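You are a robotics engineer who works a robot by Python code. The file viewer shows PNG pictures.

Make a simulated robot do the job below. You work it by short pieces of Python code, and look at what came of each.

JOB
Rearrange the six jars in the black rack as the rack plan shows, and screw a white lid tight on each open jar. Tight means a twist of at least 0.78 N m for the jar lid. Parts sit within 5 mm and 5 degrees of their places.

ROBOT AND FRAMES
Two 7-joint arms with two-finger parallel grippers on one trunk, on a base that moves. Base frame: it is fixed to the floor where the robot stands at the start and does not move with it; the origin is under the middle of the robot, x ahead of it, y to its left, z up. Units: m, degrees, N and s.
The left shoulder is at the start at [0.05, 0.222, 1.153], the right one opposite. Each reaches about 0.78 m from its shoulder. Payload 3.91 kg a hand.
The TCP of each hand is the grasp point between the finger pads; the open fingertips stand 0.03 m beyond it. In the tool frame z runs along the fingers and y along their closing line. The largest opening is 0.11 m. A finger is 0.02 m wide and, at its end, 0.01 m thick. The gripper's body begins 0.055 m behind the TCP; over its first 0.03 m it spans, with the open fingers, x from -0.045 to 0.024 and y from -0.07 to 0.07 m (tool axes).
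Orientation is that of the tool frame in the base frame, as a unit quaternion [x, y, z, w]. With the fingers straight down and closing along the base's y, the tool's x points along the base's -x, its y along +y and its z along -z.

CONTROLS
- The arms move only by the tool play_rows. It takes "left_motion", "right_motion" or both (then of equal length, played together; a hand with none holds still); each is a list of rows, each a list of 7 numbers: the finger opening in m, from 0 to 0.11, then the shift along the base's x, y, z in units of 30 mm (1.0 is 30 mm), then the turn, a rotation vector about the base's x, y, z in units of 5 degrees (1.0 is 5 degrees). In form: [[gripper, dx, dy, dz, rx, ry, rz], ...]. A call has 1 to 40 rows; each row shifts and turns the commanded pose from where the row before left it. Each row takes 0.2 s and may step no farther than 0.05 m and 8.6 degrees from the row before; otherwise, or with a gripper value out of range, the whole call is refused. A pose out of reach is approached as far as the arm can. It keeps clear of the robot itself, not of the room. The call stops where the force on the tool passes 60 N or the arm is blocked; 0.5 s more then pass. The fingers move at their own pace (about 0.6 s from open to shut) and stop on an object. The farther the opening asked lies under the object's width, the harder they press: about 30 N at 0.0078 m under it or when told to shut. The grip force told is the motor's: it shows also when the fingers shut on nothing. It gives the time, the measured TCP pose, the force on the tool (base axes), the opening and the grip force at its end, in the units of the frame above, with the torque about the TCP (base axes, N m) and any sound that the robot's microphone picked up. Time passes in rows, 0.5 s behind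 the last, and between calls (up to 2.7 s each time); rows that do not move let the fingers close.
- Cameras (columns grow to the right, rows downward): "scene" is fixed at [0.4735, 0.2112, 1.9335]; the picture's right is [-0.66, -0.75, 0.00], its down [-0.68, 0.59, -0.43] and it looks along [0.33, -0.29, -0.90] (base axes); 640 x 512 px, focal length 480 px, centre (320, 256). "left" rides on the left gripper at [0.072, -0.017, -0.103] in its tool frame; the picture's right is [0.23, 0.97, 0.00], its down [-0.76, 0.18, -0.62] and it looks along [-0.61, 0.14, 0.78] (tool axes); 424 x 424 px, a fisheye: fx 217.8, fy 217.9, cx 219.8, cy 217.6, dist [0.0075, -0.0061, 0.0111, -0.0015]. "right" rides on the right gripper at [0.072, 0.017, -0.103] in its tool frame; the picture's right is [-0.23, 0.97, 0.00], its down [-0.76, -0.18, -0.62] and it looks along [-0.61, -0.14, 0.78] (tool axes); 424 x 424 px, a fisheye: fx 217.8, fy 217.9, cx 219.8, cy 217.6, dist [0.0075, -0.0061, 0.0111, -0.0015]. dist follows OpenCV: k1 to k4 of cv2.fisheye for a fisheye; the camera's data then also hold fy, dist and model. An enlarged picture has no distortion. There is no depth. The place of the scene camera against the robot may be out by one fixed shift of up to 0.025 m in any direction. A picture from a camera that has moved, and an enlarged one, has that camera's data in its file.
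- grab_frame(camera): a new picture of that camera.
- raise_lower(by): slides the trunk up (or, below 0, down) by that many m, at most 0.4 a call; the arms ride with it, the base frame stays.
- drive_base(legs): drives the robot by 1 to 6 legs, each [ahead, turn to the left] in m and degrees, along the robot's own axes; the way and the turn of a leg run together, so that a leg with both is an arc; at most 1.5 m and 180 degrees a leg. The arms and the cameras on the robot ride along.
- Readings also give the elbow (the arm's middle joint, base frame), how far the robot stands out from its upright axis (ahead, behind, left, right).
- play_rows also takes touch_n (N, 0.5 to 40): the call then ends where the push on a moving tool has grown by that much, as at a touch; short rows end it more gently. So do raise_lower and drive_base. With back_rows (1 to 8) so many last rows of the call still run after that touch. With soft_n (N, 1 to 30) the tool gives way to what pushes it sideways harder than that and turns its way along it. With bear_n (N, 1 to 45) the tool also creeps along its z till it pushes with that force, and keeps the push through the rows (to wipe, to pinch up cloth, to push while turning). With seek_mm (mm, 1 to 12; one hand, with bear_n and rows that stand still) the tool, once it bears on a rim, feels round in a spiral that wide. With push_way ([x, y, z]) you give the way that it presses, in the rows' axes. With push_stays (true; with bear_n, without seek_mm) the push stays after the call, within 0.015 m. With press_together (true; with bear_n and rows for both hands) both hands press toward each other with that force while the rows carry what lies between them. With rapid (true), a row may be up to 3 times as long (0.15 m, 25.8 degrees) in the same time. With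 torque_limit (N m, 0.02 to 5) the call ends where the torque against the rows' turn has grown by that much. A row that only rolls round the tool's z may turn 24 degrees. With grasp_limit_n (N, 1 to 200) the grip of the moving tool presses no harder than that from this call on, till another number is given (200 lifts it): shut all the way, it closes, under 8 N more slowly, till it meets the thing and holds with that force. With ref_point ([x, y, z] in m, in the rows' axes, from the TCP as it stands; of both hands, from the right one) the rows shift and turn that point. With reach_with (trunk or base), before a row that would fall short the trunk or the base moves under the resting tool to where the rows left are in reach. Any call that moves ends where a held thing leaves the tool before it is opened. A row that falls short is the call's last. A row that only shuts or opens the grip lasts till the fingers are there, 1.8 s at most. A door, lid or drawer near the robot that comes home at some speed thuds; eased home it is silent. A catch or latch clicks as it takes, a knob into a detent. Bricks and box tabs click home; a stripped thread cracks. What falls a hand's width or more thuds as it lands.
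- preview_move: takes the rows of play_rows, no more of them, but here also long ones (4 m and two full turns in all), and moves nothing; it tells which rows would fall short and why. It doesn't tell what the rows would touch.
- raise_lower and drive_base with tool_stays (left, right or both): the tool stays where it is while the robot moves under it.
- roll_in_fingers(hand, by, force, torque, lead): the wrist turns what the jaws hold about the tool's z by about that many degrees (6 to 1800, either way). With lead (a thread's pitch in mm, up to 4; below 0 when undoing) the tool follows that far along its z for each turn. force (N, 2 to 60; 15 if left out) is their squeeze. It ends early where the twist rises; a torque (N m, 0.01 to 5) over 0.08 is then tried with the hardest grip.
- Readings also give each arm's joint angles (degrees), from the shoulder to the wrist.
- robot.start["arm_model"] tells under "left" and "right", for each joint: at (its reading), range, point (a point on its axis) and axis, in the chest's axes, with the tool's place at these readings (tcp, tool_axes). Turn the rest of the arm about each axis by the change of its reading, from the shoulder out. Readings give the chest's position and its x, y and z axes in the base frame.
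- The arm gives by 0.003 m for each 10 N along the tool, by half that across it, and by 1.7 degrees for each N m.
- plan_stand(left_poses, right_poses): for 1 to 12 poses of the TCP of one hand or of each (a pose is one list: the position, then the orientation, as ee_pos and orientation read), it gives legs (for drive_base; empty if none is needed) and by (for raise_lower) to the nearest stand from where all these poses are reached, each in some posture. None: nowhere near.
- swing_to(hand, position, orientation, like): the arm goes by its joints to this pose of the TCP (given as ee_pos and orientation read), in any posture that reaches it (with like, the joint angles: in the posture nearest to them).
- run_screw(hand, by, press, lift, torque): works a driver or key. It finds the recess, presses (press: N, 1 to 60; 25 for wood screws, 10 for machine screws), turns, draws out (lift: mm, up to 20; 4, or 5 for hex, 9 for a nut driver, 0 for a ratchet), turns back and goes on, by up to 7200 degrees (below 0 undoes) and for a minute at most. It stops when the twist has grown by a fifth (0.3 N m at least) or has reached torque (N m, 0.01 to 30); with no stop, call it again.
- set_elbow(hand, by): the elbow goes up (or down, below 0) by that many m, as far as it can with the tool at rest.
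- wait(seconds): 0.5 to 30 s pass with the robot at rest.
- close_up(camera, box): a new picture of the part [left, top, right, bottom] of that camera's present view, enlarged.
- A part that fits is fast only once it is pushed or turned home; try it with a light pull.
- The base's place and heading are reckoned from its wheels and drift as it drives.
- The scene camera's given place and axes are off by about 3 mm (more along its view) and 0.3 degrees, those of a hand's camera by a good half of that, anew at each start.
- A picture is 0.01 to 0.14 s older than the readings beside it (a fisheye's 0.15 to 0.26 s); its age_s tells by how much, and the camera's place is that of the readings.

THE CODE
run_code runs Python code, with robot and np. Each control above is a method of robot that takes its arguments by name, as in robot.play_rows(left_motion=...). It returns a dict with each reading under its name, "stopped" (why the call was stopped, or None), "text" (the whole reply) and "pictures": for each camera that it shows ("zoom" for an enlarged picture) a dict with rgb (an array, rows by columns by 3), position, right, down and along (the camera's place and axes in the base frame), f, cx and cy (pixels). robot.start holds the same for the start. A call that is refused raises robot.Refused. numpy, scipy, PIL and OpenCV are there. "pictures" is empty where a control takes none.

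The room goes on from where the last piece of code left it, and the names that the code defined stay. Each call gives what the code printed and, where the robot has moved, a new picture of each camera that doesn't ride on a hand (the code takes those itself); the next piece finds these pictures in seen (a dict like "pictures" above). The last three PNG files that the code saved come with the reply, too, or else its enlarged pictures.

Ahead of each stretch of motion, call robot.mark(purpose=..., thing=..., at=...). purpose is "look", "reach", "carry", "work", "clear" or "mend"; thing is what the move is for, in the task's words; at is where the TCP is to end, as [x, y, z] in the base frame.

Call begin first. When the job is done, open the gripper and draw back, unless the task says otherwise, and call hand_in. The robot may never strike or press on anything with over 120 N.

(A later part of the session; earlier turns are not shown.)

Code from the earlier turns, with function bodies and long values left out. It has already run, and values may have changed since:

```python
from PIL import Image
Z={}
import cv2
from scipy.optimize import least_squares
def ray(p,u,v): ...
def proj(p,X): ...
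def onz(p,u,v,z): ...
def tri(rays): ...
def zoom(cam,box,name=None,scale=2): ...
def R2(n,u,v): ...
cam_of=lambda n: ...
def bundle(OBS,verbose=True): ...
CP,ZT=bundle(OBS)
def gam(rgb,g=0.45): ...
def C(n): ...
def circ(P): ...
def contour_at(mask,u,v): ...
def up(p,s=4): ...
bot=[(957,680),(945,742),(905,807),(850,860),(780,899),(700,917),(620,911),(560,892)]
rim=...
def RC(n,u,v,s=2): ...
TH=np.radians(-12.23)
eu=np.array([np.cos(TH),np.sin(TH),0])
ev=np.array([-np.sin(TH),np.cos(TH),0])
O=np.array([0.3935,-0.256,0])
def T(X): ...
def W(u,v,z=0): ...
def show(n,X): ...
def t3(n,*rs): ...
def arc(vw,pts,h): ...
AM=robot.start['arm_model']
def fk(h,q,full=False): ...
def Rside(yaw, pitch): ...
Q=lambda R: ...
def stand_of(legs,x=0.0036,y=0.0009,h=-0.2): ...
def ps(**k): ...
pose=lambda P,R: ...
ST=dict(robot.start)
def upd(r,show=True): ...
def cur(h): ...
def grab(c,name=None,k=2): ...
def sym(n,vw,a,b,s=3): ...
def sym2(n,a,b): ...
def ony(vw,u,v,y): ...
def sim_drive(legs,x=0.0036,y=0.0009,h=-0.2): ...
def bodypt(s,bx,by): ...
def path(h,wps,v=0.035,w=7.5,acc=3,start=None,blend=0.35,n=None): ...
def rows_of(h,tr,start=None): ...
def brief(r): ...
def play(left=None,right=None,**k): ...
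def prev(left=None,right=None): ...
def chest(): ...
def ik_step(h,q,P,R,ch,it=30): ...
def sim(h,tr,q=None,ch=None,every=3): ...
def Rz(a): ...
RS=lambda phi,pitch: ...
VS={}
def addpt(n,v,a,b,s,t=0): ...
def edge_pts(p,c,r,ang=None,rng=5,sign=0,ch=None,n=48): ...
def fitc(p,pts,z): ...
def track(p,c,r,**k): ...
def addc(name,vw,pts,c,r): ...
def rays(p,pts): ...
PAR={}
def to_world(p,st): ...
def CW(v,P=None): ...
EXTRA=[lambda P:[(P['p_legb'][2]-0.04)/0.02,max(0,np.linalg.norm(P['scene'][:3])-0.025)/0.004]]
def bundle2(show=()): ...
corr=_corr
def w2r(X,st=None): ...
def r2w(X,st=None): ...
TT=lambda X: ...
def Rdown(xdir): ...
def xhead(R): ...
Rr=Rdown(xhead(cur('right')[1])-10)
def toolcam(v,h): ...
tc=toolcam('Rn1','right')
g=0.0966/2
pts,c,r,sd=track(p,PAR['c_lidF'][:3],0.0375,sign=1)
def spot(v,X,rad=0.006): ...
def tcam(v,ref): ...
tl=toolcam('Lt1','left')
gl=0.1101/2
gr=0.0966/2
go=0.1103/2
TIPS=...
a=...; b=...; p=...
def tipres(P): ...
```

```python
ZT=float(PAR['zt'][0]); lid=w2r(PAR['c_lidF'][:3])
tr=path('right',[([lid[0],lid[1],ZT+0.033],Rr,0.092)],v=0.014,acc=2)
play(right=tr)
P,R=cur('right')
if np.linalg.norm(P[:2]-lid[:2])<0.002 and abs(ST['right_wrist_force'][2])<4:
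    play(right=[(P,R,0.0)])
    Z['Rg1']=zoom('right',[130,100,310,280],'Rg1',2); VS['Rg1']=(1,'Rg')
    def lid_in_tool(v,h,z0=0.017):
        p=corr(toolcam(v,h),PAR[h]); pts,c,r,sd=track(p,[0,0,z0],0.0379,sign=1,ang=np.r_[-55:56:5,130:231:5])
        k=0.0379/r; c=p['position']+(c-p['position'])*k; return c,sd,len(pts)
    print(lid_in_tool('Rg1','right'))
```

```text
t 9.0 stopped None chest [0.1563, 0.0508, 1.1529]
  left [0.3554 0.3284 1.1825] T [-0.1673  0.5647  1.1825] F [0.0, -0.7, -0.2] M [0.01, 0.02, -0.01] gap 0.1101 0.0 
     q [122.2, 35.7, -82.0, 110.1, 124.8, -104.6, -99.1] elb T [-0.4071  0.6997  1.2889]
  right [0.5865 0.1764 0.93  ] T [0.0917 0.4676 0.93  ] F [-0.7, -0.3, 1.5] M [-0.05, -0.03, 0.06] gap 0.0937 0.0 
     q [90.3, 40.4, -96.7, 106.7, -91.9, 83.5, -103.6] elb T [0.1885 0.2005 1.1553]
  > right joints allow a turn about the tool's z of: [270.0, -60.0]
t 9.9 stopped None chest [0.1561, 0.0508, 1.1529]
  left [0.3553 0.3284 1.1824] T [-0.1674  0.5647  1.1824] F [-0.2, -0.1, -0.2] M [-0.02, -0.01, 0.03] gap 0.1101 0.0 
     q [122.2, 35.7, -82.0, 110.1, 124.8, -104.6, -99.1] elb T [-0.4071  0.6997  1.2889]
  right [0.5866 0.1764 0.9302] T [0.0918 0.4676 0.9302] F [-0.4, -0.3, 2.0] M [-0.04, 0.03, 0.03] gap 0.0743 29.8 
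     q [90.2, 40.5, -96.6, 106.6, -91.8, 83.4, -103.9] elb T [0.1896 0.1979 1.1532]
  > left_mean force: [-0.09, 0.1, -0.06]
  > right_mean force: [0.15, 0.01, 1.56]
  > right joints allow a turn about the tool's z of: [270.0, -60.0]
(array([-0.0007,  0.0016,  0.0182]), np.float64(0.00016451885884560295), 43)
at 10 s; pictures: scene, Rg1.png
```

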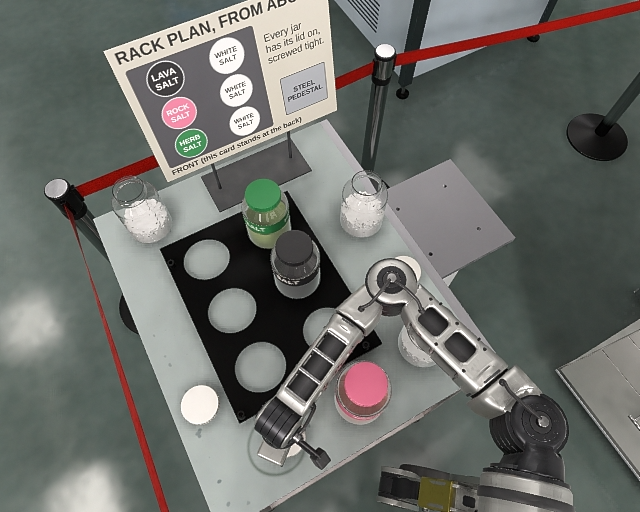

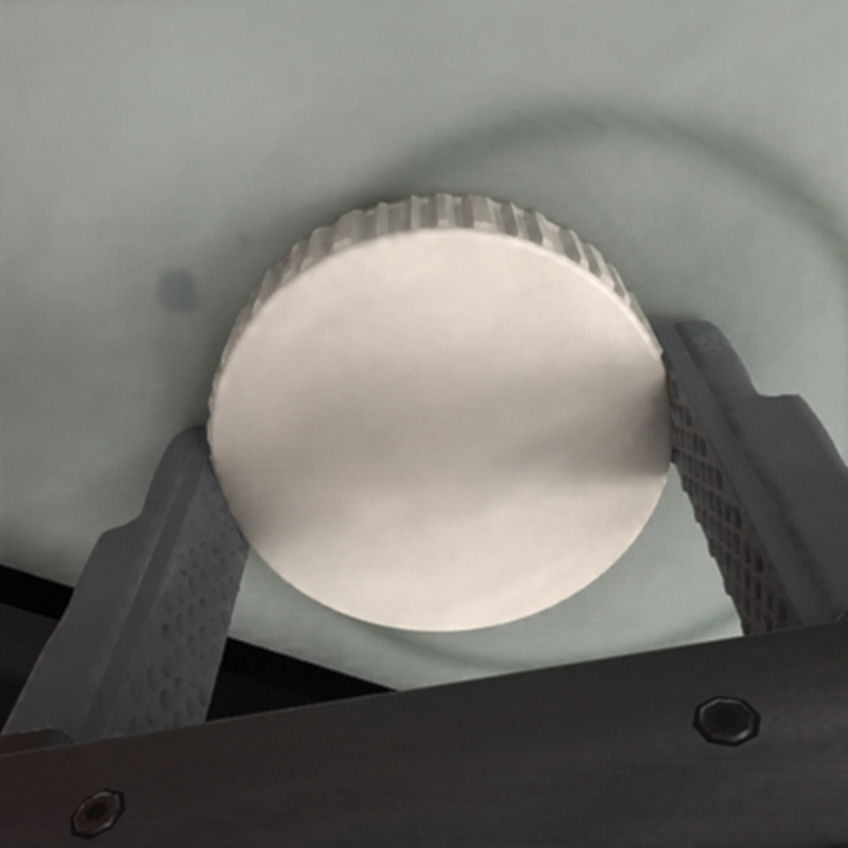

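```python
t2=toolcam('Rg1','right'); print(t2['position'],t2['right'],t2['along'],'\n',tc['position'],tc['right'],tc['along'])
robot.mark(purpose='carry',thing='white lid',at=[float(P[0]),float(P[1]),1.13])
tr=path('right',[([P[0],P[1],1.13],None,0.0)],v=0.035,acc=2)
play(right=tr)
Z['Rg2']=zoom('right',[130,100,310,280],'Rg2',2); VS['Rg2']=(1,'Rg2')
t2=toolcam('Rg2','right'); print(t2['position'],t2['right'],t2['along'])
print(lid_in_tool('Rg2','right'))
p=corr(t2,PAR['right']); pts,c,r,sd=track(p,[0,0,0.018],0.0379,sign=1,ang=np.r_[-55:56:5,130:231:5]); print(c,r)
print(np.round([1000*(np.linalg.norm(onz(p,*q,0.018)-c)-r) for q in pts],2))
```

```text
[ 0.072   0.0184 -0.1013] [-0.2268  0.974  -0.0043] [-0.6072 -0.1379  0.7826] 
 [ 0.0728  0.0171 -0.1016] [-0.2257  0.9742 -0.0018] [-0.6068 -0.139   0.7826]
t 11.9 stopped None chest [0.1563, 0.0508, 1.1537]
  left [0.3554 0.3284 1.1825] T [-0.1673  0.5647  1.1825] F [-0.4, 0.7, -0.7] M [0.0, 0.0, -0.01] gap 0.1101 0.0 
     q [122.1, 35.8, -82.1, 110.2, 124.7, -104.5, -99.0] elb T [-0.4094  0.6964  1.291 ]
  right [0.5853 0.1762 1.1304] T [0.0906 0.4671 1.1304] F [0.8, -0.1, 0.3] M [0.0, 0.0, -0.02] gap 0.0743 29.9 
     q [109.7, 37.3, -84.3, 98.0, -71.6, 104.5, -106.2] elb T [0.1768 0.205  1.2392]
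  > right joints allow a turn about the tool's z of: [300.0, -60.0]
[ 0.0722  0.0174 -0.1008] [-0.2273  0.9738  0.    ] [-0.6076 -0.1417  0.7815]
(array([-0.0005,  0.0002,  0.0183]), np.float64(0.0002446294656533929), 36)
[-0.0003  0.0003  0.018 ] 0.037818204706349334
[-0.01 -0.03 -0.08 -0.12 -0.03 -0.08 -0.02 -0.07 -0.2   0.08 -0.05  0.12
  0.15  0.1  -0.17  0.1   0.16 -0.22  0.08  0.16 -0.03 -0.41  0.96  0.43
 -0.28 -0.24 -0.19 -0.2  -0.1  -0.15 -0.1   0.05  0.25  0.24  0.33  0.33]
at 12 s; pictures: scene, Rg2.png
```

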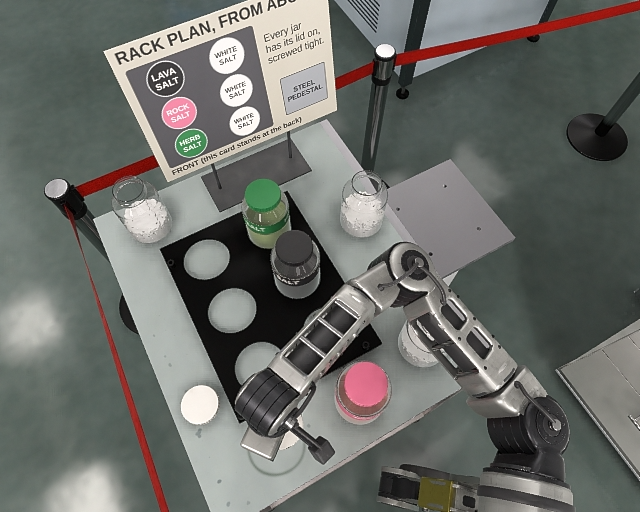

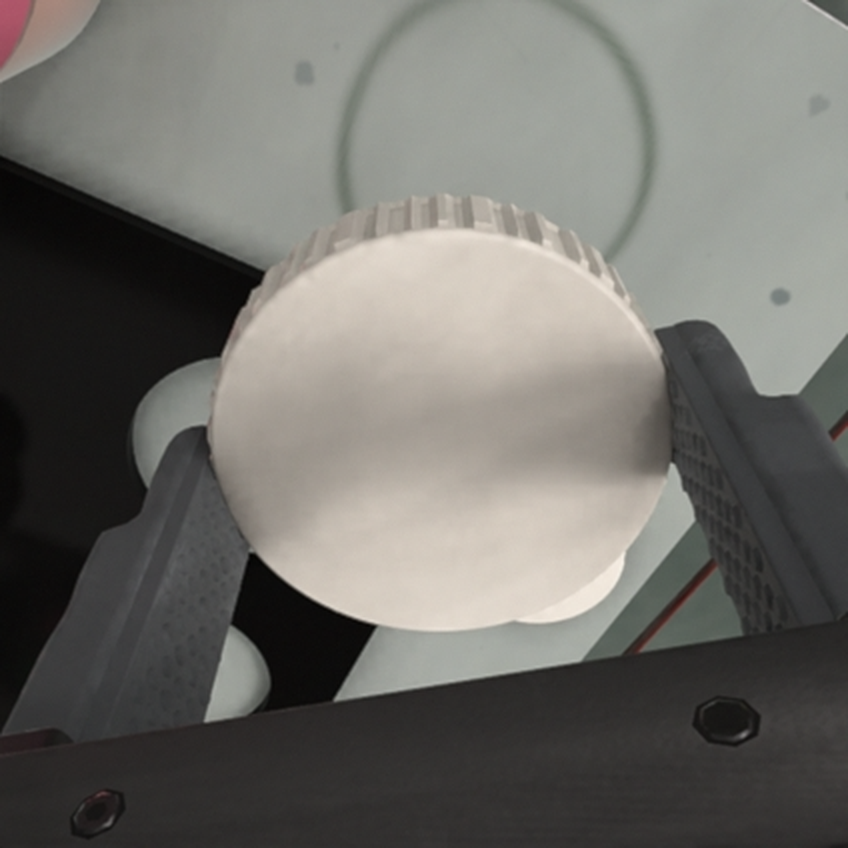

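```python
print(Z['Rg2']['position']-Z['Rg1']['position'],Z['Rg1']['position']-Z['Rn1']['position'],Z['Rn1']['along'],Z['Rg1']['along'],Z['Rg2']['along'])
for n in('s0','s1','s3'):
    u,m=spot('Rg2',PAR['p_'+n]); print(n,u*2,m); addpt(n,'Rg2',*u,1)
bundle2(show=('poseRn','poseRg2'))
def remap():
    global O,TH,eu,ev,ZT,MAP
    CP.update({k:PAR[k] for k in CP}); ZT=float(PAR['zt'][0]); MAP={}
    p=C('rack'); U=up(p).mean(2)
    for n,(u,v) in dict(LB=(360,325),LM=(465,535),LF=(580,765),RF=(857,617)).items():
        c=((contour_at(U>85,u*2,v*2)+.5)/4)[::4]; D=rays(p,c); at=lambda z:(p['position']+D*((z-p['position'][2])/D[:,2:]))[:,:2]
        f=lambda x:np.maximum(np.hypot(*(at(ZT)-x[:2]).T),np.hypot(*(at(ZT+x[3])-x[:2]).T))-x[2]
        x0=circ(at(ZT)); s=least_squares(f,[*x0[0],x0[1],0.01]); MAP[n]=np.r_[s.x[:2],ZT]; 
    print('hole r, h',s.x[2:])
    d=MAP['LB']-MAP['LF']; TH=np.arctan2(d[1],d[0]); eu=np.array([np.cos(TH),np.sin(TH),0]); ev=np.array([-np.sin(TH),np.cos(TH),0]); O=np.r_[PAR['p_corner'][:2],0]
    MAP['RM']=MAP['RF']+MAP['LM']-MAP['LF']; MAP['RB']=MAP['RF']+d
    for n,vw,(u,v) in [('lidL','c',(290,605)),('lidR','b',(1013,702))]:
        p=C(vw); pts,c,r,sd=track(p,onz(p,u/2,v/2,ZT+0.0158),0.0379,sign=1); MAP[n]=c
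    def jar(vw,bot,rim):
        b=arc(vw,bot,0); f=lambda h:arc(vw,rim,h[0])[0]-b[0]; h=least_squares(f,[0.157]).x[0]; print('jar r',b[1],'h',h,'rim r',arc(vw,rim,h)[1],f([h])); return np.r_[b[0],ZT]
    MAP['A']=jar('ja',bot,rim)
    MAP['B']=jar('b',[(640,405),(655,455),(700,495),(770,512),(830,497),(870,462),(888,425)],[(706,190),(730,140),(790,116),(850,135),(886,195),(860,248),(800,266),(735,243)])
    MAP['C']=jar('d',[(511,425),(525,485),(575,540),(660,567),(730,551),(770,520),(520,375)],[(640,280),(665,225),(730,198),(800,218),(849,305),(825,368),(755,397),(680,368)])
    p=C('d');U=up(p); c=(contour_at((U[:,:,0]>205)&(U[:,:,0]-U[:,:,1]>80),650,1320)+.5)/4; x=circ([onz(p,*q,ZT+.164) for q in c]); MAP['pink']=np.r_[x[0],ZT]; print('pink',x)
    blk=[(265,565),(295,495),(375,464),(450,490),(482,560),(450,630),(375,657),(300,630)]
    for h in(.16,.165): print('black',h,arc('b',blk,h)[0]-MAP['RM'][:2],arc('b',blk,h)[1])
    print(np.degrees(TH))
    for n,X in MAP.items(): print(n,X,T(X))
remap()
x,y,h=ST['robot x, y, heading']; c,A=chest(); cw=r2w(c); hw=np.degrees(np.arctan2(A[1,0],A[0,0])+PAR['st1'][2]); print(T(cw),hw-np.degrees(TH))
for legs in ([[0.156,-60]],):
  S=sim_drive(legs,cw[0],cw[1],hw)
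  for s in S[1::2]: print(bodypt(s,0,0),round(s[2]-np.degrees(TH),1),'shin',bodypt(s,.085,.16),'Lwheel',bodypt(s,.085,.215),'Rknee',bodypt(s,.183,-.165),'Rwheel',bodypt(s,.085,-.215),'Lsh',bodypt(s,.05,.222))
```

```text
[-0.001  -0.0014  0.1997] [ 0.0015 -0.001  -0.0449] [ 0.6087  0.1305 -0.7826] [ 0.6084  0.1396 -0.7813] [ 0.6101  0.1376 -0.7803]
s0 [304.4077  73.6601] 23.070160298900674
s1 [780.3375 296.9793] 42.98265764511517
s3 [818.2692 105.03  ] 18.858108732667546
cost 40.88339078213388 326
scene [ 0.0113 -0.0034  0.0161  0.0013  0.0043 -0.0034] +- [0.003  0.0037 0.0019 0.0038 0.0026 0.002 ]
left [ 0.0012 -0.0005 -0.0013  0.0023  0.0006  0.0005] +- [0.0004 0.0004 0.0006 0.0011 0.0014 0.0015]
right [-0.0034  0.0011 -0.0039  0.0022 -0.0019 -0.003 ] +- [0.0004 0.0004 0.0006 0.0013 0.0014 0.0015]
st9 [0.0026 0.0065 0.012 ] +- [0.0014 0.0017 0.0048]
st1 [-0.0025  0.0064  0.0094] +- [0.0008 0.0008 0.0015]
poseRg2 [ 0.0003  0.0001  0.0003 -0.0004  0.0005  0.0003] +- [0.0003 0.0003 0.0004 0.0009 0.0009 0.0009]
poseRn [-0.     -0.0001 -0.0001  0.0001 -0.0002 -0.0002] +- [0.0003 0.0003 0.0003 0.001  0.0009 0.0009]
zt [0.8965] +- [0.0009]
c_lidF [0.5825 0.1823 0.9123 0.0379] +- [0.0009 0.0008 0.0009 0.0001]
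hole r, h [0.054  0.0106]
jar r 0.05120078237000611 h 0.15898588135581884 rim r 0.03348600352226316 [-0.     -0.0001]
jar r 0.05263832249364953 h 0.15634302344994286 rim r 0.033343377068546454 [0.0004 0.0003]
jar r 0.05220870024464013 h 0.15881867018061227 rim r 0.03361025101983928 [0.001  0.0002]
pink (array([0.5411, 0.0227]), np.float64(0.03725257378108765), np.float64(0.00018802756978315087))
black 0.16 [ 0.0022 -0.0013] 0.037614823472031454
black 0.165 [0.0001 0.0001] 0.03739709656067648
-12.178979945178114
LB [1.0078 0.0749 0.8965] [0.5309 0.4575 0.8965]
LM [0.8672 0.1052 0.8965] [0.3871 0.4575 0.8965]
LF [0.7264 0.1356 0.8965] [0.2431 0.4575 0.8965]
RF [ 0.6917 -0.025   0.8965] [0.243  0.2931 0.8965]
RM [ 0.8324 -0.0554  0.8965] [0.387  0.2931 0.8965]
RB [ 0.973  -0.0857  0.8965] [0.5308 0.2931 0.8965]
lidL [0.7445 0.2763 0.9123] [0.2311 0.5989 0.9123]
lidR [ 0.6802 -0.2498  0.9123] [0.2791 0.071  0.9123]
A [1.1745 0.1236 0.8965] [0.6836 0.5403 0.8965]
B [ 0.8507 -0.2755  0.8965] [0.4512 0.0819 0.8965]
C [ 0.5356 -0.1603  0.8965] [0.119  0.128  0.8965]
pink [0.5411 0.0227 0.8965] [0.0857 0.308  0.8965]
[-0.2994  0.255   1.1537] 48.1101938889253
[-0.2763  0.2759] 36.1 shin [-0.302   0.4552] Lwheel [-0.3344  0.4997] Rknee [-0.0313  0.2504] Rwheel [-0.081   0.1523] Lsh [-0.3668  0.4847]
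[-0.2494  0.2915] 24.1 shin [-0.2372  0.4723] Lwheel [-0.2596  0.5225] Rknee [-0.015   0.2156] Rwheel [-0.084  0.13 ] Lsh [-0.2944  0.5145]
[-0.2198  0.3012] 12.1 shin [-0.1703  0.4754] Lwheel [-0.1818  0.5292] Rknee [-0.0063  0.1782] Rwheel [-0.0916  0.1088] Lsh [-0.2175  0.5287]
[-0.1888  0.3045] 0.1 shin [-0.1041  0.4647] Lwheel [-0.1042  0.5197] Rknee [-0.0055  0.1398] Rwheel [-0.1034  0.0897] Lsh [-0.1393  0.5266]
[-0.1579  0.3013] -11.9 shin [-0.0417  0.4403] Lwheel [-0.0304  0.4942] Rknee [-0.0128  0.1021] Rwheel [-0.119   0.0734] Lsh [-0.0632  0.5082]
at 12 s; pictures: none, as the robot has not moved
```

```python
S=sim_drive([[0.166,-62]],cw[0],cw[1],hw); s=S[-1]
print(bodypt(s,0,0),round(s[2]-np.degrees(TH),1),'shin',bodypt(s,.085,.16),'Lwheel',bodypt(s,.085,.215),'Rknee',bodypt(s,.183,-.165),'Lsh',bodypt(s,.05,.222))
robot.mark(purpose='reach',thing='far open jar of white salt',at=[1.17,0.124,0.977])
r=upd(robot.drive_base(legs=[[0.166,-62]]),False); brief(r); print(r['robot x, y, heading'])
grab('left','Lp',2); grab('right','Rp',2)
```

```text
[-0.1484  0.3015] -13.9 shin [-0.0275  0.4364] Lwheel [-0.0143  0.4898] Rknee [-0.0104  0.0974] Lsh [-0.0466  0.505 ]
t 14.4 stopped stopped in leg 1: the robot was blocked (the scanner: something stands in the base's way); the commanded pose is now the measured one chest [0.1594, 0.0533, 1.1557]
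  left [0.367  0.3247 1.1849] T [-0.1542  0.5685  1.1849] F [1.2, -0.6, -0.5] M [0.02, 0.01, 0.03] gap 0.1101 0.1 
     q [122.1, 35.8, -82.1, 110.2, 124.7, -104.5, -99.1] elb T [-0.3914  0.712   1.291 ]
  right [0.5947 0.1655 1.1303] T [0.103  0.4634 1.1303] F [-0.1, -0.5, -0.5] M [0.02, -0.04, -0.06] gap 0.0743 29.8 
     q [109.7, 37.3, -84.3, 97.9, -71.6, 104.5, -106.2] elb T [0.1784 0.194  1.2414]
  > stops so far: 1
  > stopped in leg 1: the robot was blocked (the scanner: something stands in the base's way); the commanded pose is now the measured one
[0.1602, 0.0535, 33.5]
at 14 s; pictures: scene, Lp.png, Rp.png
```

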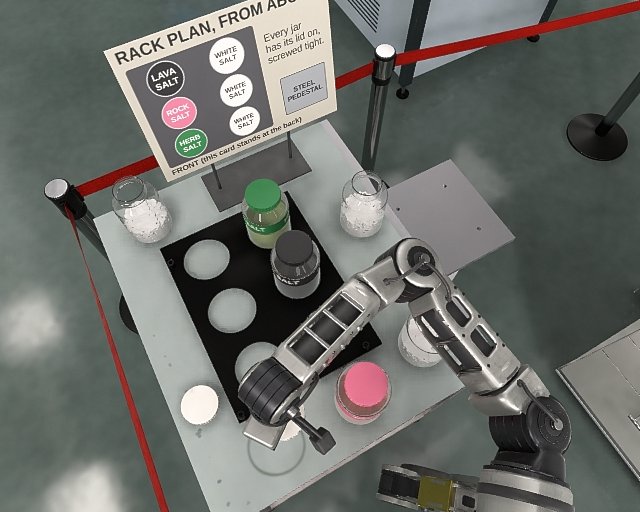

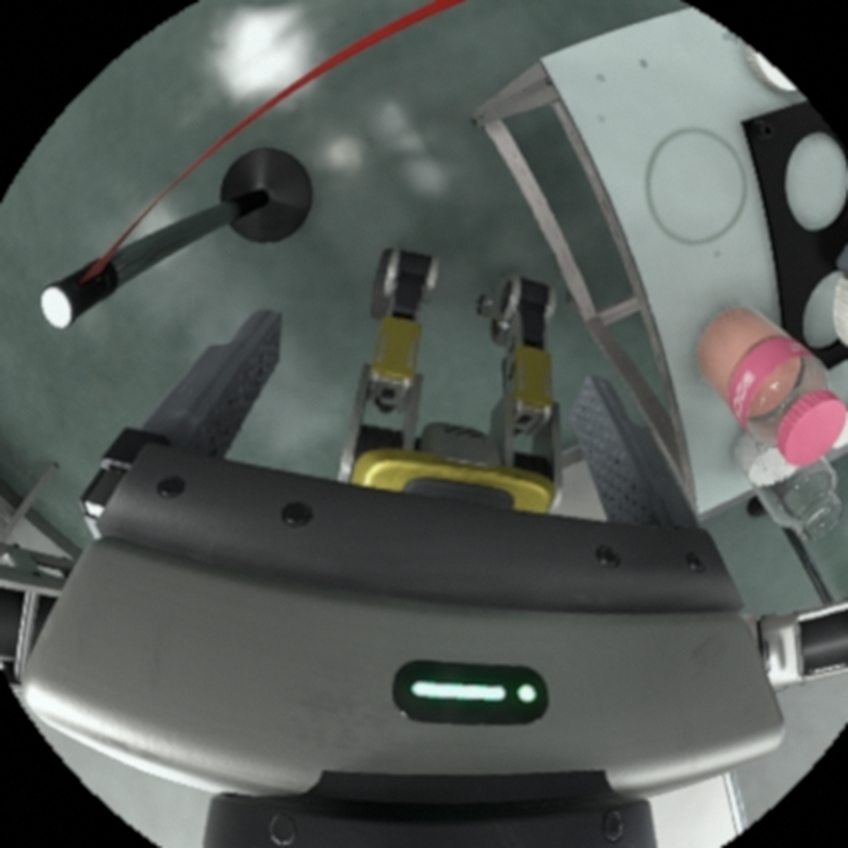

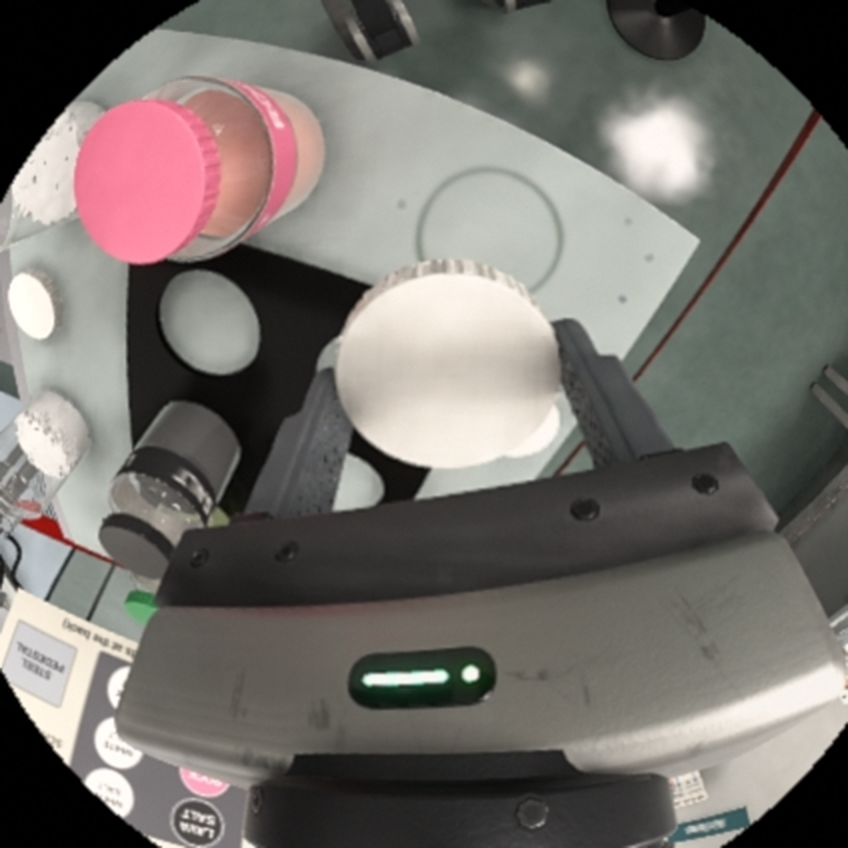

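```python
import time
x0,y0,h0=ST['robot x, y, heading']
found=[]
t0=time.time()
for hand in('left','right'):
  for u,v,phi,pit in [(.35,.29,0,90),(.42,.29,0,90),(.46,.45,0,90),(.5,.3,0,90),(.55,.29,0,6),(.6,.45,0,6),(.64,.54,0,6),(.675,.54,0,4),(.66,.3,0,4),(.6,.1,0,4)]:
    r=robot.plan_stand(**{hand+'_poses':[pose(w2r(W(u,v,1.07 if pit==90 else .98)),RS(phi,pit))]})
    if r.get('legs') is None: print(hand,u,v,None); continue
    x,y,h=stand_of(r['legs'],x0,y0,h0); print(hand,u,v,pit,TT([x,y,0])[:2],round(h+12.7),r['by'])
for u in (.2,.25,.3,.35):
    r=robot.plan_stand(left_poses=[pose(w2r(W(u,.5,1.07)),RS(0,90))],right_poses=[pose(w2r(W(u,.1,1.07)),RS(0,90))])
    if r.get('legs') is None: print(u,None); continue
    x,y,h=stand_of(r['legs'],x0,y0,h0); print('both',u,TT([x,y,0])[:2],round(h+12.7),r['by'])
print(time.time()-t0)
```

```text
left 0.35 0.29 90 [-0.3481  0.2043] -44 0.0
left 0.42 0.29 90 [1.1883 0.29  ] 106 0.0
left 0.46 0.45 90 [0.5362 1.019 ] 136 0.0
left 0.5 0.3 90 [1.1883 0.29  ] 106 0.0
left 0.55 0.29 6 [-0.3481  0.2043] -44 -0.1
left 0.6 0.45 6 [0.4303 1.0165] 136 -0.1
left 0.64 0.54 6 [0.4303 1.0165] 136 0.0
left 0.675 0.54 4 [0.4303 1.0165] 136 0.0
left 0.66 0.3 None
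left 0.6 0.1 None
right 0.35 0.29 90 [-0.2962  0.2585] 46 0.0
right 0.42 0.29 90 [-0.2962  0.2585] 46 0.0
right 0.46 0.45 90 [0.2177 1.0124] 46 0.0
right 0.5 0.3 90 [0.3243 1.0143] 16 0.0
right 0.55 0.29 6 [-0.2962  0.2585] 46 -0.1
right 0.6 0.45 6 [0.1116 1.0101] 46 -0.1
right 0.64 0.54 6 [0.0062 1.0075] 46 0.0
right 0.675 0.54 4 [0.1116 1.0101] 46 0.0
right 0.66 0.3 4 [0.3243 1.0143] 16 -0.1
right 0.6 0.1 4 [-0.2962  0.2585] 46 -0.1
0.2 None
0.25 None
0.3 None
0.35 None
11.80527114868164
at 14 s; pictures: scene
```

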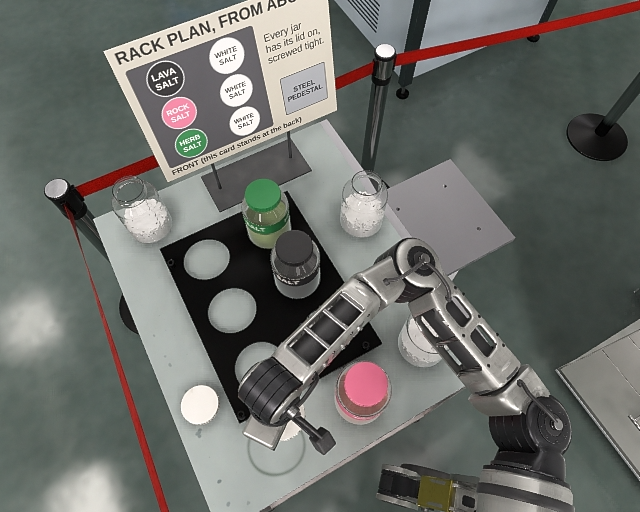

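```python
VS['Lp']=VS['Rp']=(1,None); VS['Lf']=(0,'L0'); VS['Lm']=(1,'Lm'); VS['Rm']=(1,'Rm')
def RW(n,u,v,s=2): return ray(CW(n),u/s,v/s)
belt=[RW('sf',325,1020),RW('sf',170,520),RW('sf',250,790),RW('Lf',975,640,3),RW('Lf',1260,275,3),RW('Rp',812,122),RW('Rp',640,373),RW('Lp',440,5),RW('Lp',200,155),RW('Lb',200,80,3),RW('Lb',122,500,3)]
def f(x):
    a=W(0,x[0],x[2]); d=eu+x[1]*ev; out=[]
    for o,r in belt:
        n=np.cross(d,r); out.append((a-o)@n/np.linalg.norm(n))
    return out
s=least_squares(f,[0.74,0,0.85]); print(s.x,s.fun,'belt v at u=-0.3:',s.x[0]-0.3*s.x[1])
t3('stanchion top',RW('Lp',56,306),RW('Lb',97,620,3))
t3('cab',RW('Rf',312,290,3),RW('Lb',1030,457,3))
```

```text
[ 0.7692 -0.0478  0.7948] [ 0.0001  0.0005 -0.0034  0.0002  0.      0.0002  0.0006  0.0034 -0.0006
  0.0009 -0.002 ] belt v at u=-0.3: 0.783529738168828
stanchion top [-0.031   0.636   0.8654] table [-0.6029  0.7869  0.8654] err 0.0041
cab [ 0.1705 -0.7848  0.0193] table [-0.1062 -0.5595  0.0193] err 0.0001
at 14 s; pictures: none, as the robot has not moved
```

```python
robot.mark(purpose='reach',thing='far open jar of white salt',at=[1.165,0.124,0.985])
r=upd(robot.drive_base(legs=[[0,-134.5],[-0.13,0],[0,19]]),False); brief(r); print(r['robot x, y, heading'],TT(chest()[0]))
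grab('left','Lq',2); grab('right','Rq',2)
```

```text
t 22.7 stopped None chest [0.1836, 0.1801, 1.1554]
  left [ 0.3388 -0.124   1.1823] T [-0.0829  0.1246  1.1823] F [0.1, -0.7, 0.1] M [-0.02, 0.03, 0.04] gap 0.1101 0.0 
     q [121.9, 35.7, -82.0, 110.2, 124.6, -104.5, -99.0] elb T [0.1476 0.2812 1.2911]
  right [ 0.1019 -0.2595  1.1296] T [-0.2842 -0.0597  1.1296] F [0.2, -0.2, -0.8] M [-0.01, -0.01, -0.01] gap 0.0743 30.3 
     q [109.6, 37.3, -84.2, 97.9, -71.7, 104.5, -106.2] elb T [-0.558  -0.019   1.2405]
  > stops so far: 1
[0.1863, 0.1808, -81.1] [-0.3013  0.3871  1.1554]
at 23 s; pictures: scene, Lq.png, Rq.png
```

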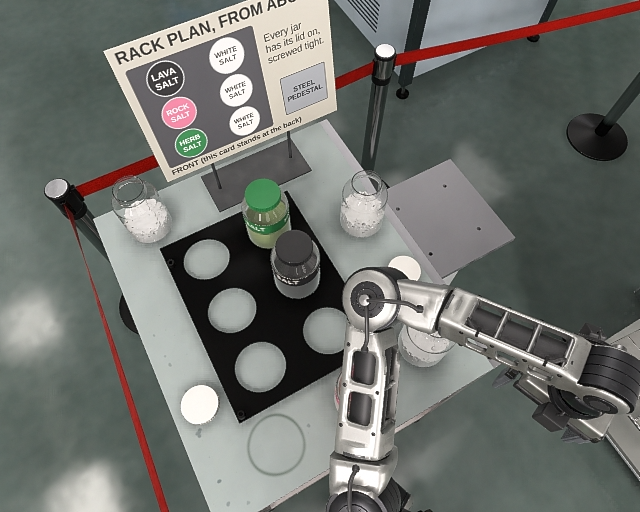

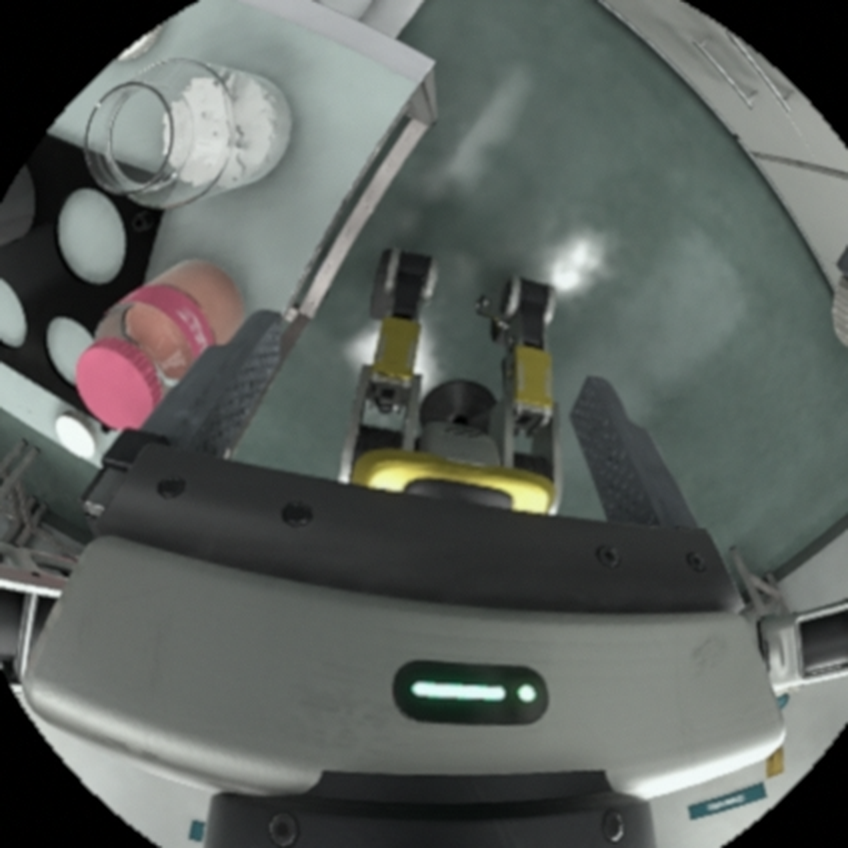

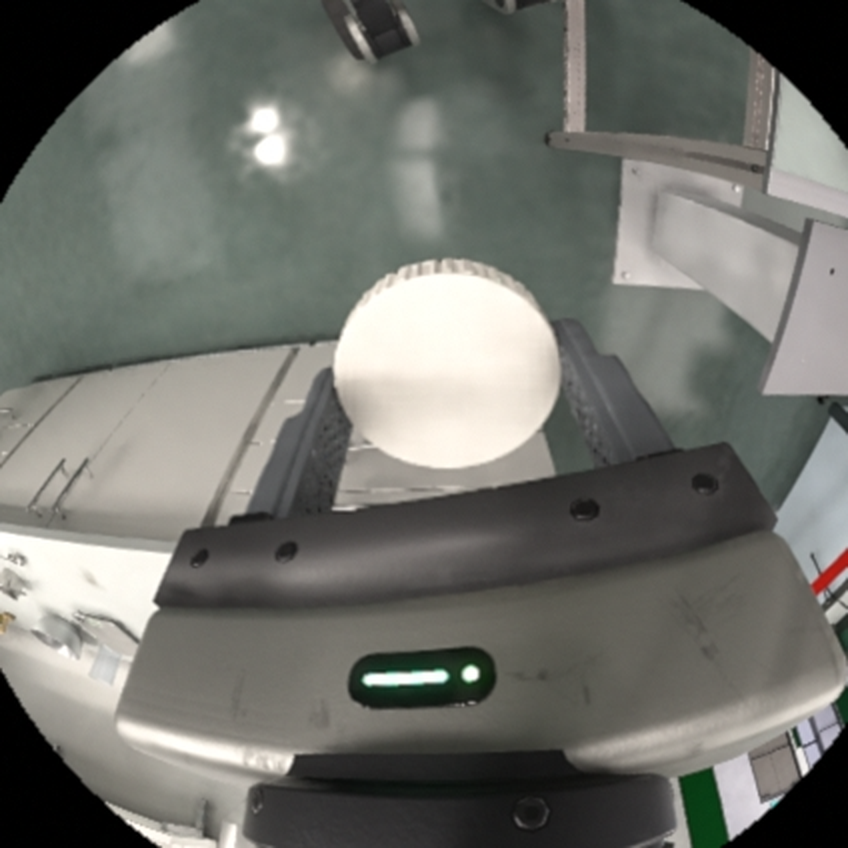

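```python
from scipy.ndimage import map_coordinates
HR,HH=0.0540,0.0106
RK=np.array([0.160,0.607,0.207,0.545]) # u0,u1,v0,v1
def rack_model(cam,free,RK_=None):
    """edge points (world), outward-of-black normals"""
    u0,u1,v0,v1=RK if RK_ is None else RK_; X=[];N=[]
    for t in np.linspace(0.02,0.98,40):
        X+=[W(u0,v0+t*(v1-v0)),W(u1,v0+t*(v1-v0)),W(u0+t*(u1-u0),v0),W(u0+t*(u1-u0),v1)]; N+=[-eu,eu,-ev,ev]
    for n in free:
        for a in np.linspace(0,2*np.pi,40,endpoint=False):
            d=np.array([np.cos(a),np.sin(a),0]); X.append(MAP[n]+HR*d); N.append(-d)
    X=np.array(X);N=np.array(N); X[:,2]=np.where(((cam-X)*N).sum(1)>0,ZT,ZT+HH); return X,N
def find_edges(p,X,N,rng):
    im=cv2.GaussianBlur(p['rgb'].astype(np.float32),(0,0),0.5); g=im.mean(2)
    q=proj(p,X); tq=proj(p,X+0.001*np.cross([0,0,1],N))-q; nq=proj(p,X+0.001*N)-q
    nn=np.c_[tq[:,1],-tq[:,0]]; nn/=np.linalg.norm(nn,axis=1)[:,None]; nn*=np.sign((nn*nq).sum(1))[:,None]
    s=np.arange(-rng-3,rng+3.01,0.1); out=[]
    for i in range(len(X)):
        if (X[i]-p['position'])@p['along']<0.02: continue
        xy=q[i]+s[:,None]*nn[i]
        if xy.min()<1 or xy[:,0].max()>g.shape[1]-1 or xy[:,1].max()>g.shape[0]-1: continue
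        pr=map_coordinates(g,[xy[:,1]-.5,xy[:,0]-.5],order=1); d=pr[40:-20]-pr[20:-40]; k=d.argmax()+30
        lo,hi=pr[k-30],pr[min(k+30,len(pr)-1)]
        if lo>42 or hi<85: continue
        kk=np.where(pr[k-30:k+30]>(lo+hi)/2)[0][0]+k-30; out.append((i,xy[kk]-0.05*nn[i],nn[i]))
    return out
FREE=['LB','LM','LF','RF']
# rack outline from the scene view
for rg in(8,3):
    p=C('rack'); X,N=rack_model(p['position'],[]); E=find_edges(p,X,N,rg); I=[e[0] for e in E]; Qp=np.array([e[1] for e in E]); Nn=np.array([e[2] for e in E])
    s=least_squares(lambda x:((proj(p,rack_model(p['position'],[],x)[0][I])-Qp)*Nn).sum(1),RK,loss='cauchy',f_scale=0.5,x_scale=1e-3); RK=s.x
print(RK,len(I),np.median(np.abs(s.fun)))
def camw(p,h,st):
    q=to_world(corr(p,PAR[h]),st[:3]); q['position']=q['position']+[0,0,st[3] if len(st)>3 else 0]; return q
def register(views,st0,rngs=(12,6,3,2),draw=None,fitz=True):
    st=np.r_[st0[:3],0.]
    for rg in rngs:
        D=[]
        for p,h in views:
            q=camw(p,h,st); X,N=rack_model(q['position'],FREE); E=find_edges(q,X,N,rg)
            if E: D.append((p,h,X[[e[0] for e in E]],np.array([e[1] for e in E]),np.array([e[2] for e in E])))
        f=lambda x:np.concatenate([((proj(camw(p,h,x),X)-Qp)*Nn).sum(1) for p,h,X,Qp,Nn in D]+[[x[3]/(0.005 if fitz else 1e-5)]])
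        s=least_squares(f,st,loss='cauchy',f_scale=rg/6,x_scale=1e-3); st=s.x
    sd=np.sqrt(np.diag(np.linalg.inv(s.jac.T@s.jac)))*0.5
    print('reg',st,'+-',sd,'n',len(s.fun),'inl',(np.abs(s.fun)<.5).sum(),'med',np.round(np.median(np.abs(s.fun)),2))
    if draw:
        p,h=views[0]; im=cv2.resize(p['rgb'],None,fx=2,fy=2,interpolation=cv2.INTER_CUBIC); q=camw(p,h,st)
        for a in proj(q,rack_model(q['position'],FREE)[0]):
            if np.abs(a).max()<2000: cv2.circle(im,(int(a[0]*2),int(a[1]*2)),1,(255,0,0),-1)
        Image.fromarray(im).save(draw+'.png')
    return st
st=PAR['st1'].copy(); d=PAR['p_corner']-onz(camw(Z['Lq'],'left',st),435/2,63/2,ZT); print(d); st[:2]+=d[:2]
st=register([(Z['Lq'],'left')],st,draw='reg')
PAR['st2']=st[:3]; STAND=2
c,A=chest(); sh=c+A@[0.05,0.2222,0]; print(TT(c),TT(sh),np.linalg.norm((TT(sh)-T(MAP['A']))[:2]), np.degrees(np.arctan2(A[1,0],A[0,0])+st[2]-TH))
print(PAR['p_corner']-onz(camw(Z['Lq'],'left',st),435/2,63/2,ZT))
```

```text
[0.1603 0.6064 0.2056 0.5445] 133 0.06981579905059064
[-0.0046 -0.0057 -0.    ]
reg [-0.0037 -0.0051 -0.0108 -0.0003] +- [0.0008 0.0007 0.0038 0.0009] n 112 inl 84 med 0.3
[-0.2987  0.3866  1.1554] [-0.0729  0.4165  1.1554] 0.7665505813523535 -69.78355203862388
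[ 0.0018 -0.0004 -0.    ]
at 23 s; pictures: reg.png
```

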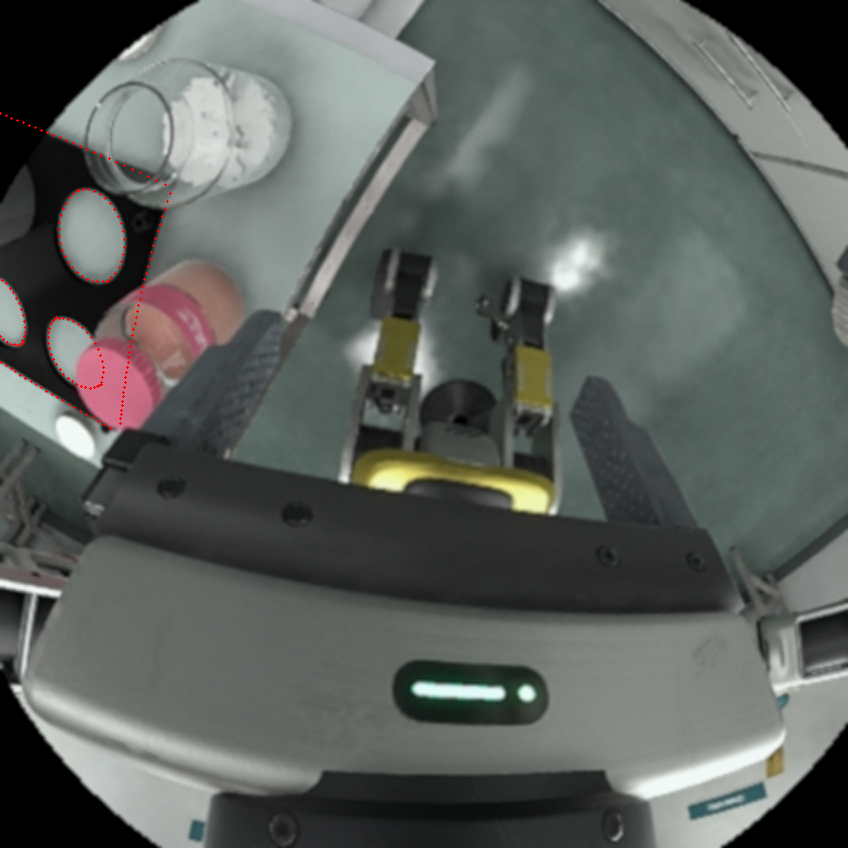

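```python
def WR(u,v,h): return w2r(W(u,v,ZT+h))
def RS(phi,pitch): return Rside(phi+np.degrees(TH-PAR['st%d'%STAND][2]),pitch)
JARS=dict(A=MAP['A'],B=MAP['B'],C=MAP['C'],pink=MAP['pink'],black=MAP['RM'],green=MAP['RB'])
def boxpts(x,y,z,n=4):
    return np.array([[a,b,c] for a in np.linspace(*x,n) for b in np.linspace(*y,n+3) for c in np.linspace(*z,n)])
def hand_pts(h,g):
    cy=-0.017 if h=='left' else 0.017
    return dict(body=boxpts((-.045,.028),(-.072,.072),(-.125,-.055)),box=boxpts((-.055,-.02),(-.03,.03),(-.13,-.08)),cam=boxpts((.06,.10),(cy-.02,cy+.02),(-.135,-.095)),
      fing=np.r_[boxpts((-.01,.01),(g/2,g/2+.011),(0,.03),3),boxpts((-.01,.01),(-g/2-.011,-g/2),(0,.03),3),boxpts((-.012,.012),(g/2,g/2+.02),(-.055,0),3),boxpts((-.012,.012),(-g/2-.02,-g/2),(-.055,0),3)])
def sd_cyl(X,c,r,z0,z1):
    a=np.hypot(*(X[:,:2]-c[:2]).T)-r; b=np.maximum(X[:,2]-z1,z0-X[:,2]); return np.where((a>0)&(b>0),np.hypot(a,b),np.maximum(a,b))
def sd_jar(X,c): return np.minimum(np.minimum(sd_cyl(X,c,.052,ZT,ZT+.118),sd_cyl(X,c,.044,ZT,ZT+.13)),sd_cyl(X,c,.0385,ZT,ZT+.165))
def clear(h,q,g,ch=None,skip=(),load=None):
    c,A=ch or chest(); p,a,pts,axs=fk(h,q,True); s=PAR['st%d'%STAND]; cc=np.array([0.7,0,0])
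    tw=lambda X:((X@A.T+c)-cc)@Rz(np.degrees(s[2])).T+cc+[s[0],s[1],0]
    parts={k:(tw(v@a.T+p),0) for k,v in hand_pts(h,g).items()}
    t=np.linspace(0,1,12)[:,None]
    parts['upper']=(tw(pts[1]+t*(pts[3]-pts[1])),.05); parts['fore']=(tw(pts[3]+t*(pts[5]-pts[3])),.045); parts['wrist']=(tw(pts[5]+t*(pts[6]-pts[5])),.052); parts['elbow']=(tw(pts[3:4]),.06)
    if load is not None:
        an=np.linspace(0,6.28,16); parts['load']=(tw(np.concatenate([p+a@load+np.c_[r*np.cos(an),r*np.sin(an),0*an+z] for r,z in((.052,0),(.052,.06),(.052,.115),(.038,.165))])),0)
    out=[]
    for k,(X,r) in parts.items():
        for n,j in JARS.items():
            if n not in skip: out.append((sd_jar(X,j).min()-r,k,n))
        u=(X-O)@eu; v=(X-O)@ev; m=(u>-r)&(u<.77+r)&(v>-r)&(v<.66+r)
        if m.any() and k not in('load','fing'): out.append(((X[m,2]-ZT-0.016).min()-r,k,'table'))
    out.sort(); return [(round(float(d),3),k,n) for d,k,n in out[:2]]
def swivel(h,q):
    pts=fk(h,q,True)[2]; n=pts[5]-pts[1]; n/=np.linalg.norm(n); o=np.cross([0,0,1],n)*(1 if h=='left' else -1); o/=np.linalg.norm(o); upv=np.array([0,0,1.])-n*n[2]; upv/=np.linalg.norm(upv); e=pts[3]-pts[1]
    return np.degrees(np.arctan2(e@upv,e@o))
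def ik_sw(h,q,P,R,ch,sw):
    q,e=ik_step(h,q,P,R,ch); lim=np.array(AM[h]['range'])
    for _ in range(25):
        d=sw-swivel(h,q)
        if abs(d)<0.5: break
        p,a,pts,axs=fk(h,q,True); J=np.r_[np.cross(axs,p-pts).T,axs.T]; nv=np.linalg.svd(J)[2][-1]; g=(swivel(h,q+0.01*nv)-swivel(h,q))/0.01
        q2=q+nv*np.clip(d/g,-8,8)
        if (q2<lim[:,0]).any() or (q2>lim[:,1]).any(): break
        q,e=ik_step(h,q2,P,R,ch)
    return q,e
def sim(h,tr,q=None,ch=None,every=3,sw=None,skip=(),load=None):
    ch=ch or chest(); q=ST[h+'_joint angles'] if q is None else q; worst=(9,)
    for i,(P,R,g) in enumerate(tr):
        q,e=ik_step(h,q,P,R,ch) if sw is None else ik_sw(h,q,P,R,ch,sw)
        cl=clear(h,q,g if g>0.05 else 0.09,ch,skip,load); worst=min(worst,cl[0]+(i,))
        if every and (i%every==every-1 or i==len(tr)-1 or e>1e-3): print(i,np.round(TT(P),3),np.round(q).astype(int),'sw',round(swivel(h,q)),'ERR %.4f'%e if e>3e-4 else '',cl)
    print('worst',worst); return q
phA=9.5; dA=np.array([np.cos(np.radians(phA)),np.sin(np.radians(phA))]); a2=T(MAP['A'])[:2]
tr=path('left',[(WR(.15,.17,.29),RS(-48,72),None),(WR(.40,.40,.28),RS(-12,42),None),(WR(.51,.505,.22),RS(5,22),None),(WR(*(a2-.10*dA),.158),RS(phA,8),None)],v=0.04)
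print(swivel('left',ST['left_joint angles']))
q=sim('left',tr); q2=sim('left',tr,sw=20); prev(left=tr)
ch2=(chest()[0]-[0,0,.07],chest()[1]); s2=(tr[-1][0]-[0,0,.07],tr[-1][1],.11)
tr2=path('left',[(WR(*(a2-.010*dA),.088),None,None)],start=s2,v=0.015)
sim('left',tr2,q,ch2);
```

```text
6.917458867873853
2 [-0.029  0.132  1.183] [ 123   46  -83  114  121 -107 -100] sw 3  [(0.1, 'upper', 'pink'), (0.105, 'fing', 'C')]
5 [0.083 0.156 1.185] [ 124   64  -83  117  109 -112 -109] sw -9  [(0.096, 'upper', 'pink'), (0.096, 'fing', 'C')]
8 [0.184 0.202 1.185] [ 132   81  -90  118   95 -114 -119] sw -20  [(0.091, 'fing', 'C'), (0.099, 'upper', 'pink')]
11 [0.269 0.279 1.182] [  88  101  -46  120   82 -110 -130] sw -25  [(0.104, 'fing', 'black'), (0.115, 'upper', 'pink')]
14 [0.353 0.357 1.178] [  89  117  -55  116   73  -93 -136] sw -20  [(0.086, 'fing', 'black'), (0.128, 'upper', 'pink')]
17 [0.435 0.433 1.157] [  92  126  -69  109   58  -74 -135] sw -15  [(0.089, 'fing', 'black'), (0.101, 'body', 'black')]
20 [0.514 0.5   1.111] [  97  127  -87   97   32  -53 -120] sw -9  [(0.1, 'body', 'black'), (0.101, 'fing', 'green')]
23 [0.58  0.523 1.058] [ 111  120 -109   79    1  -40  -97] sw -6  [(0.051, 'fing', 'A'), (0.095, 'body', 'green')]
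24 [0.585 0.524 1.054] [ 112  119 -110   77   -1  -39  -95] sw -6  [(0.046, 'fing', 'A'), (0.095, 'body', 'green')]
worst (0.046, 'fing', 'A', 24)
2 [-0.029  0.132  1.183] [ 143   44 -107  114  128  -95 -109] sw 20  [(0.105, 'fing', 'C'), (0.119, 'upper', 'pink')]
5 [0.083 0.156 1.185] [ 170   55 -139  117  122  -89 -119] sw 20  [(0.096, 'fing', 'C'), (0.125, 'fing', 'pink')]
8 [0.184 0.202 1.185] [ 169   78 -131  118   99 -107 -120] sw -11  [(0.091, 'fing', 'C'), (0.111, 'upper', 'pink')]
11 [0.269 0.279 1.182] [  40  134  -25  120  104  -71 -132] sw 20  [(0.104, 'fing', 'black'), (0.13, 'upper', 'pink')]
14 [0.353 0.357 1.178] [  48  140  -45  116   93  -58 -132] sw 20  [(0.086, 'fing', 'black'), (0.13, 'upper', 'pink')]
17 [0.435 0.433 1.157] [  54  138  -61  109   71  -47 -121] sw 20  [(0.089, 'fing', 'black'), (0.101, 'body', 'black')]
20 [0.514 0.5   1.111] [ 63 129 -79  97  34 -41 -95] sw 20  [(0.1, 'body', 'black'), (0.101, 'fing', 'green')]
23 [0.58  0.523 1.058] [ 76 116 -99  79   1 -40 -71] sw 20  [(0.051, 'fing', 'A'), (0.095, 'body', 'green')]
24 [0.585 0.524 1.054] [  78  115 -101   77   -1  -40  -69] sw 20  [(0.046, 'fing', 'A'), (0.095, 'body', 'green')]
worst (0.046, 'fing', 'A', 24)
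25 rows: left hand would fall short: row 11, 12, 13, 14, 15, 16, 17, 18, 19, 20, 21 (row 11: joint 1, 6 at its end (1 is at the shoulder); short by 0.032 m and 4.0 degrees; another posture of the arm reaches the last pose; with reach_with the robot looks for a place from which the rows are in reach)
2 [0.607 0.527 0.984] [ 113  115 -112   69   -1  -35  -94] sw -5  [(0.02, 'fing', 'A'), (0.029, 'box', 'table')]
5 [0.652 0.535 0.984] [ 117  104 -121   48    1  -25  -89] sw 2  [(0.003, 'fing', 'A'), (0.029, 'box', 'table')]
8 [0.674 0.539 0.984] [ 120   95 -138   33    2  -17  -75] sw 17  [(0.003, 'fing', 'A'), (0.01, 'body', 'A')]
worst (0.003, 'fing', 'A', 5)
at 23 s; pictures: scene
```

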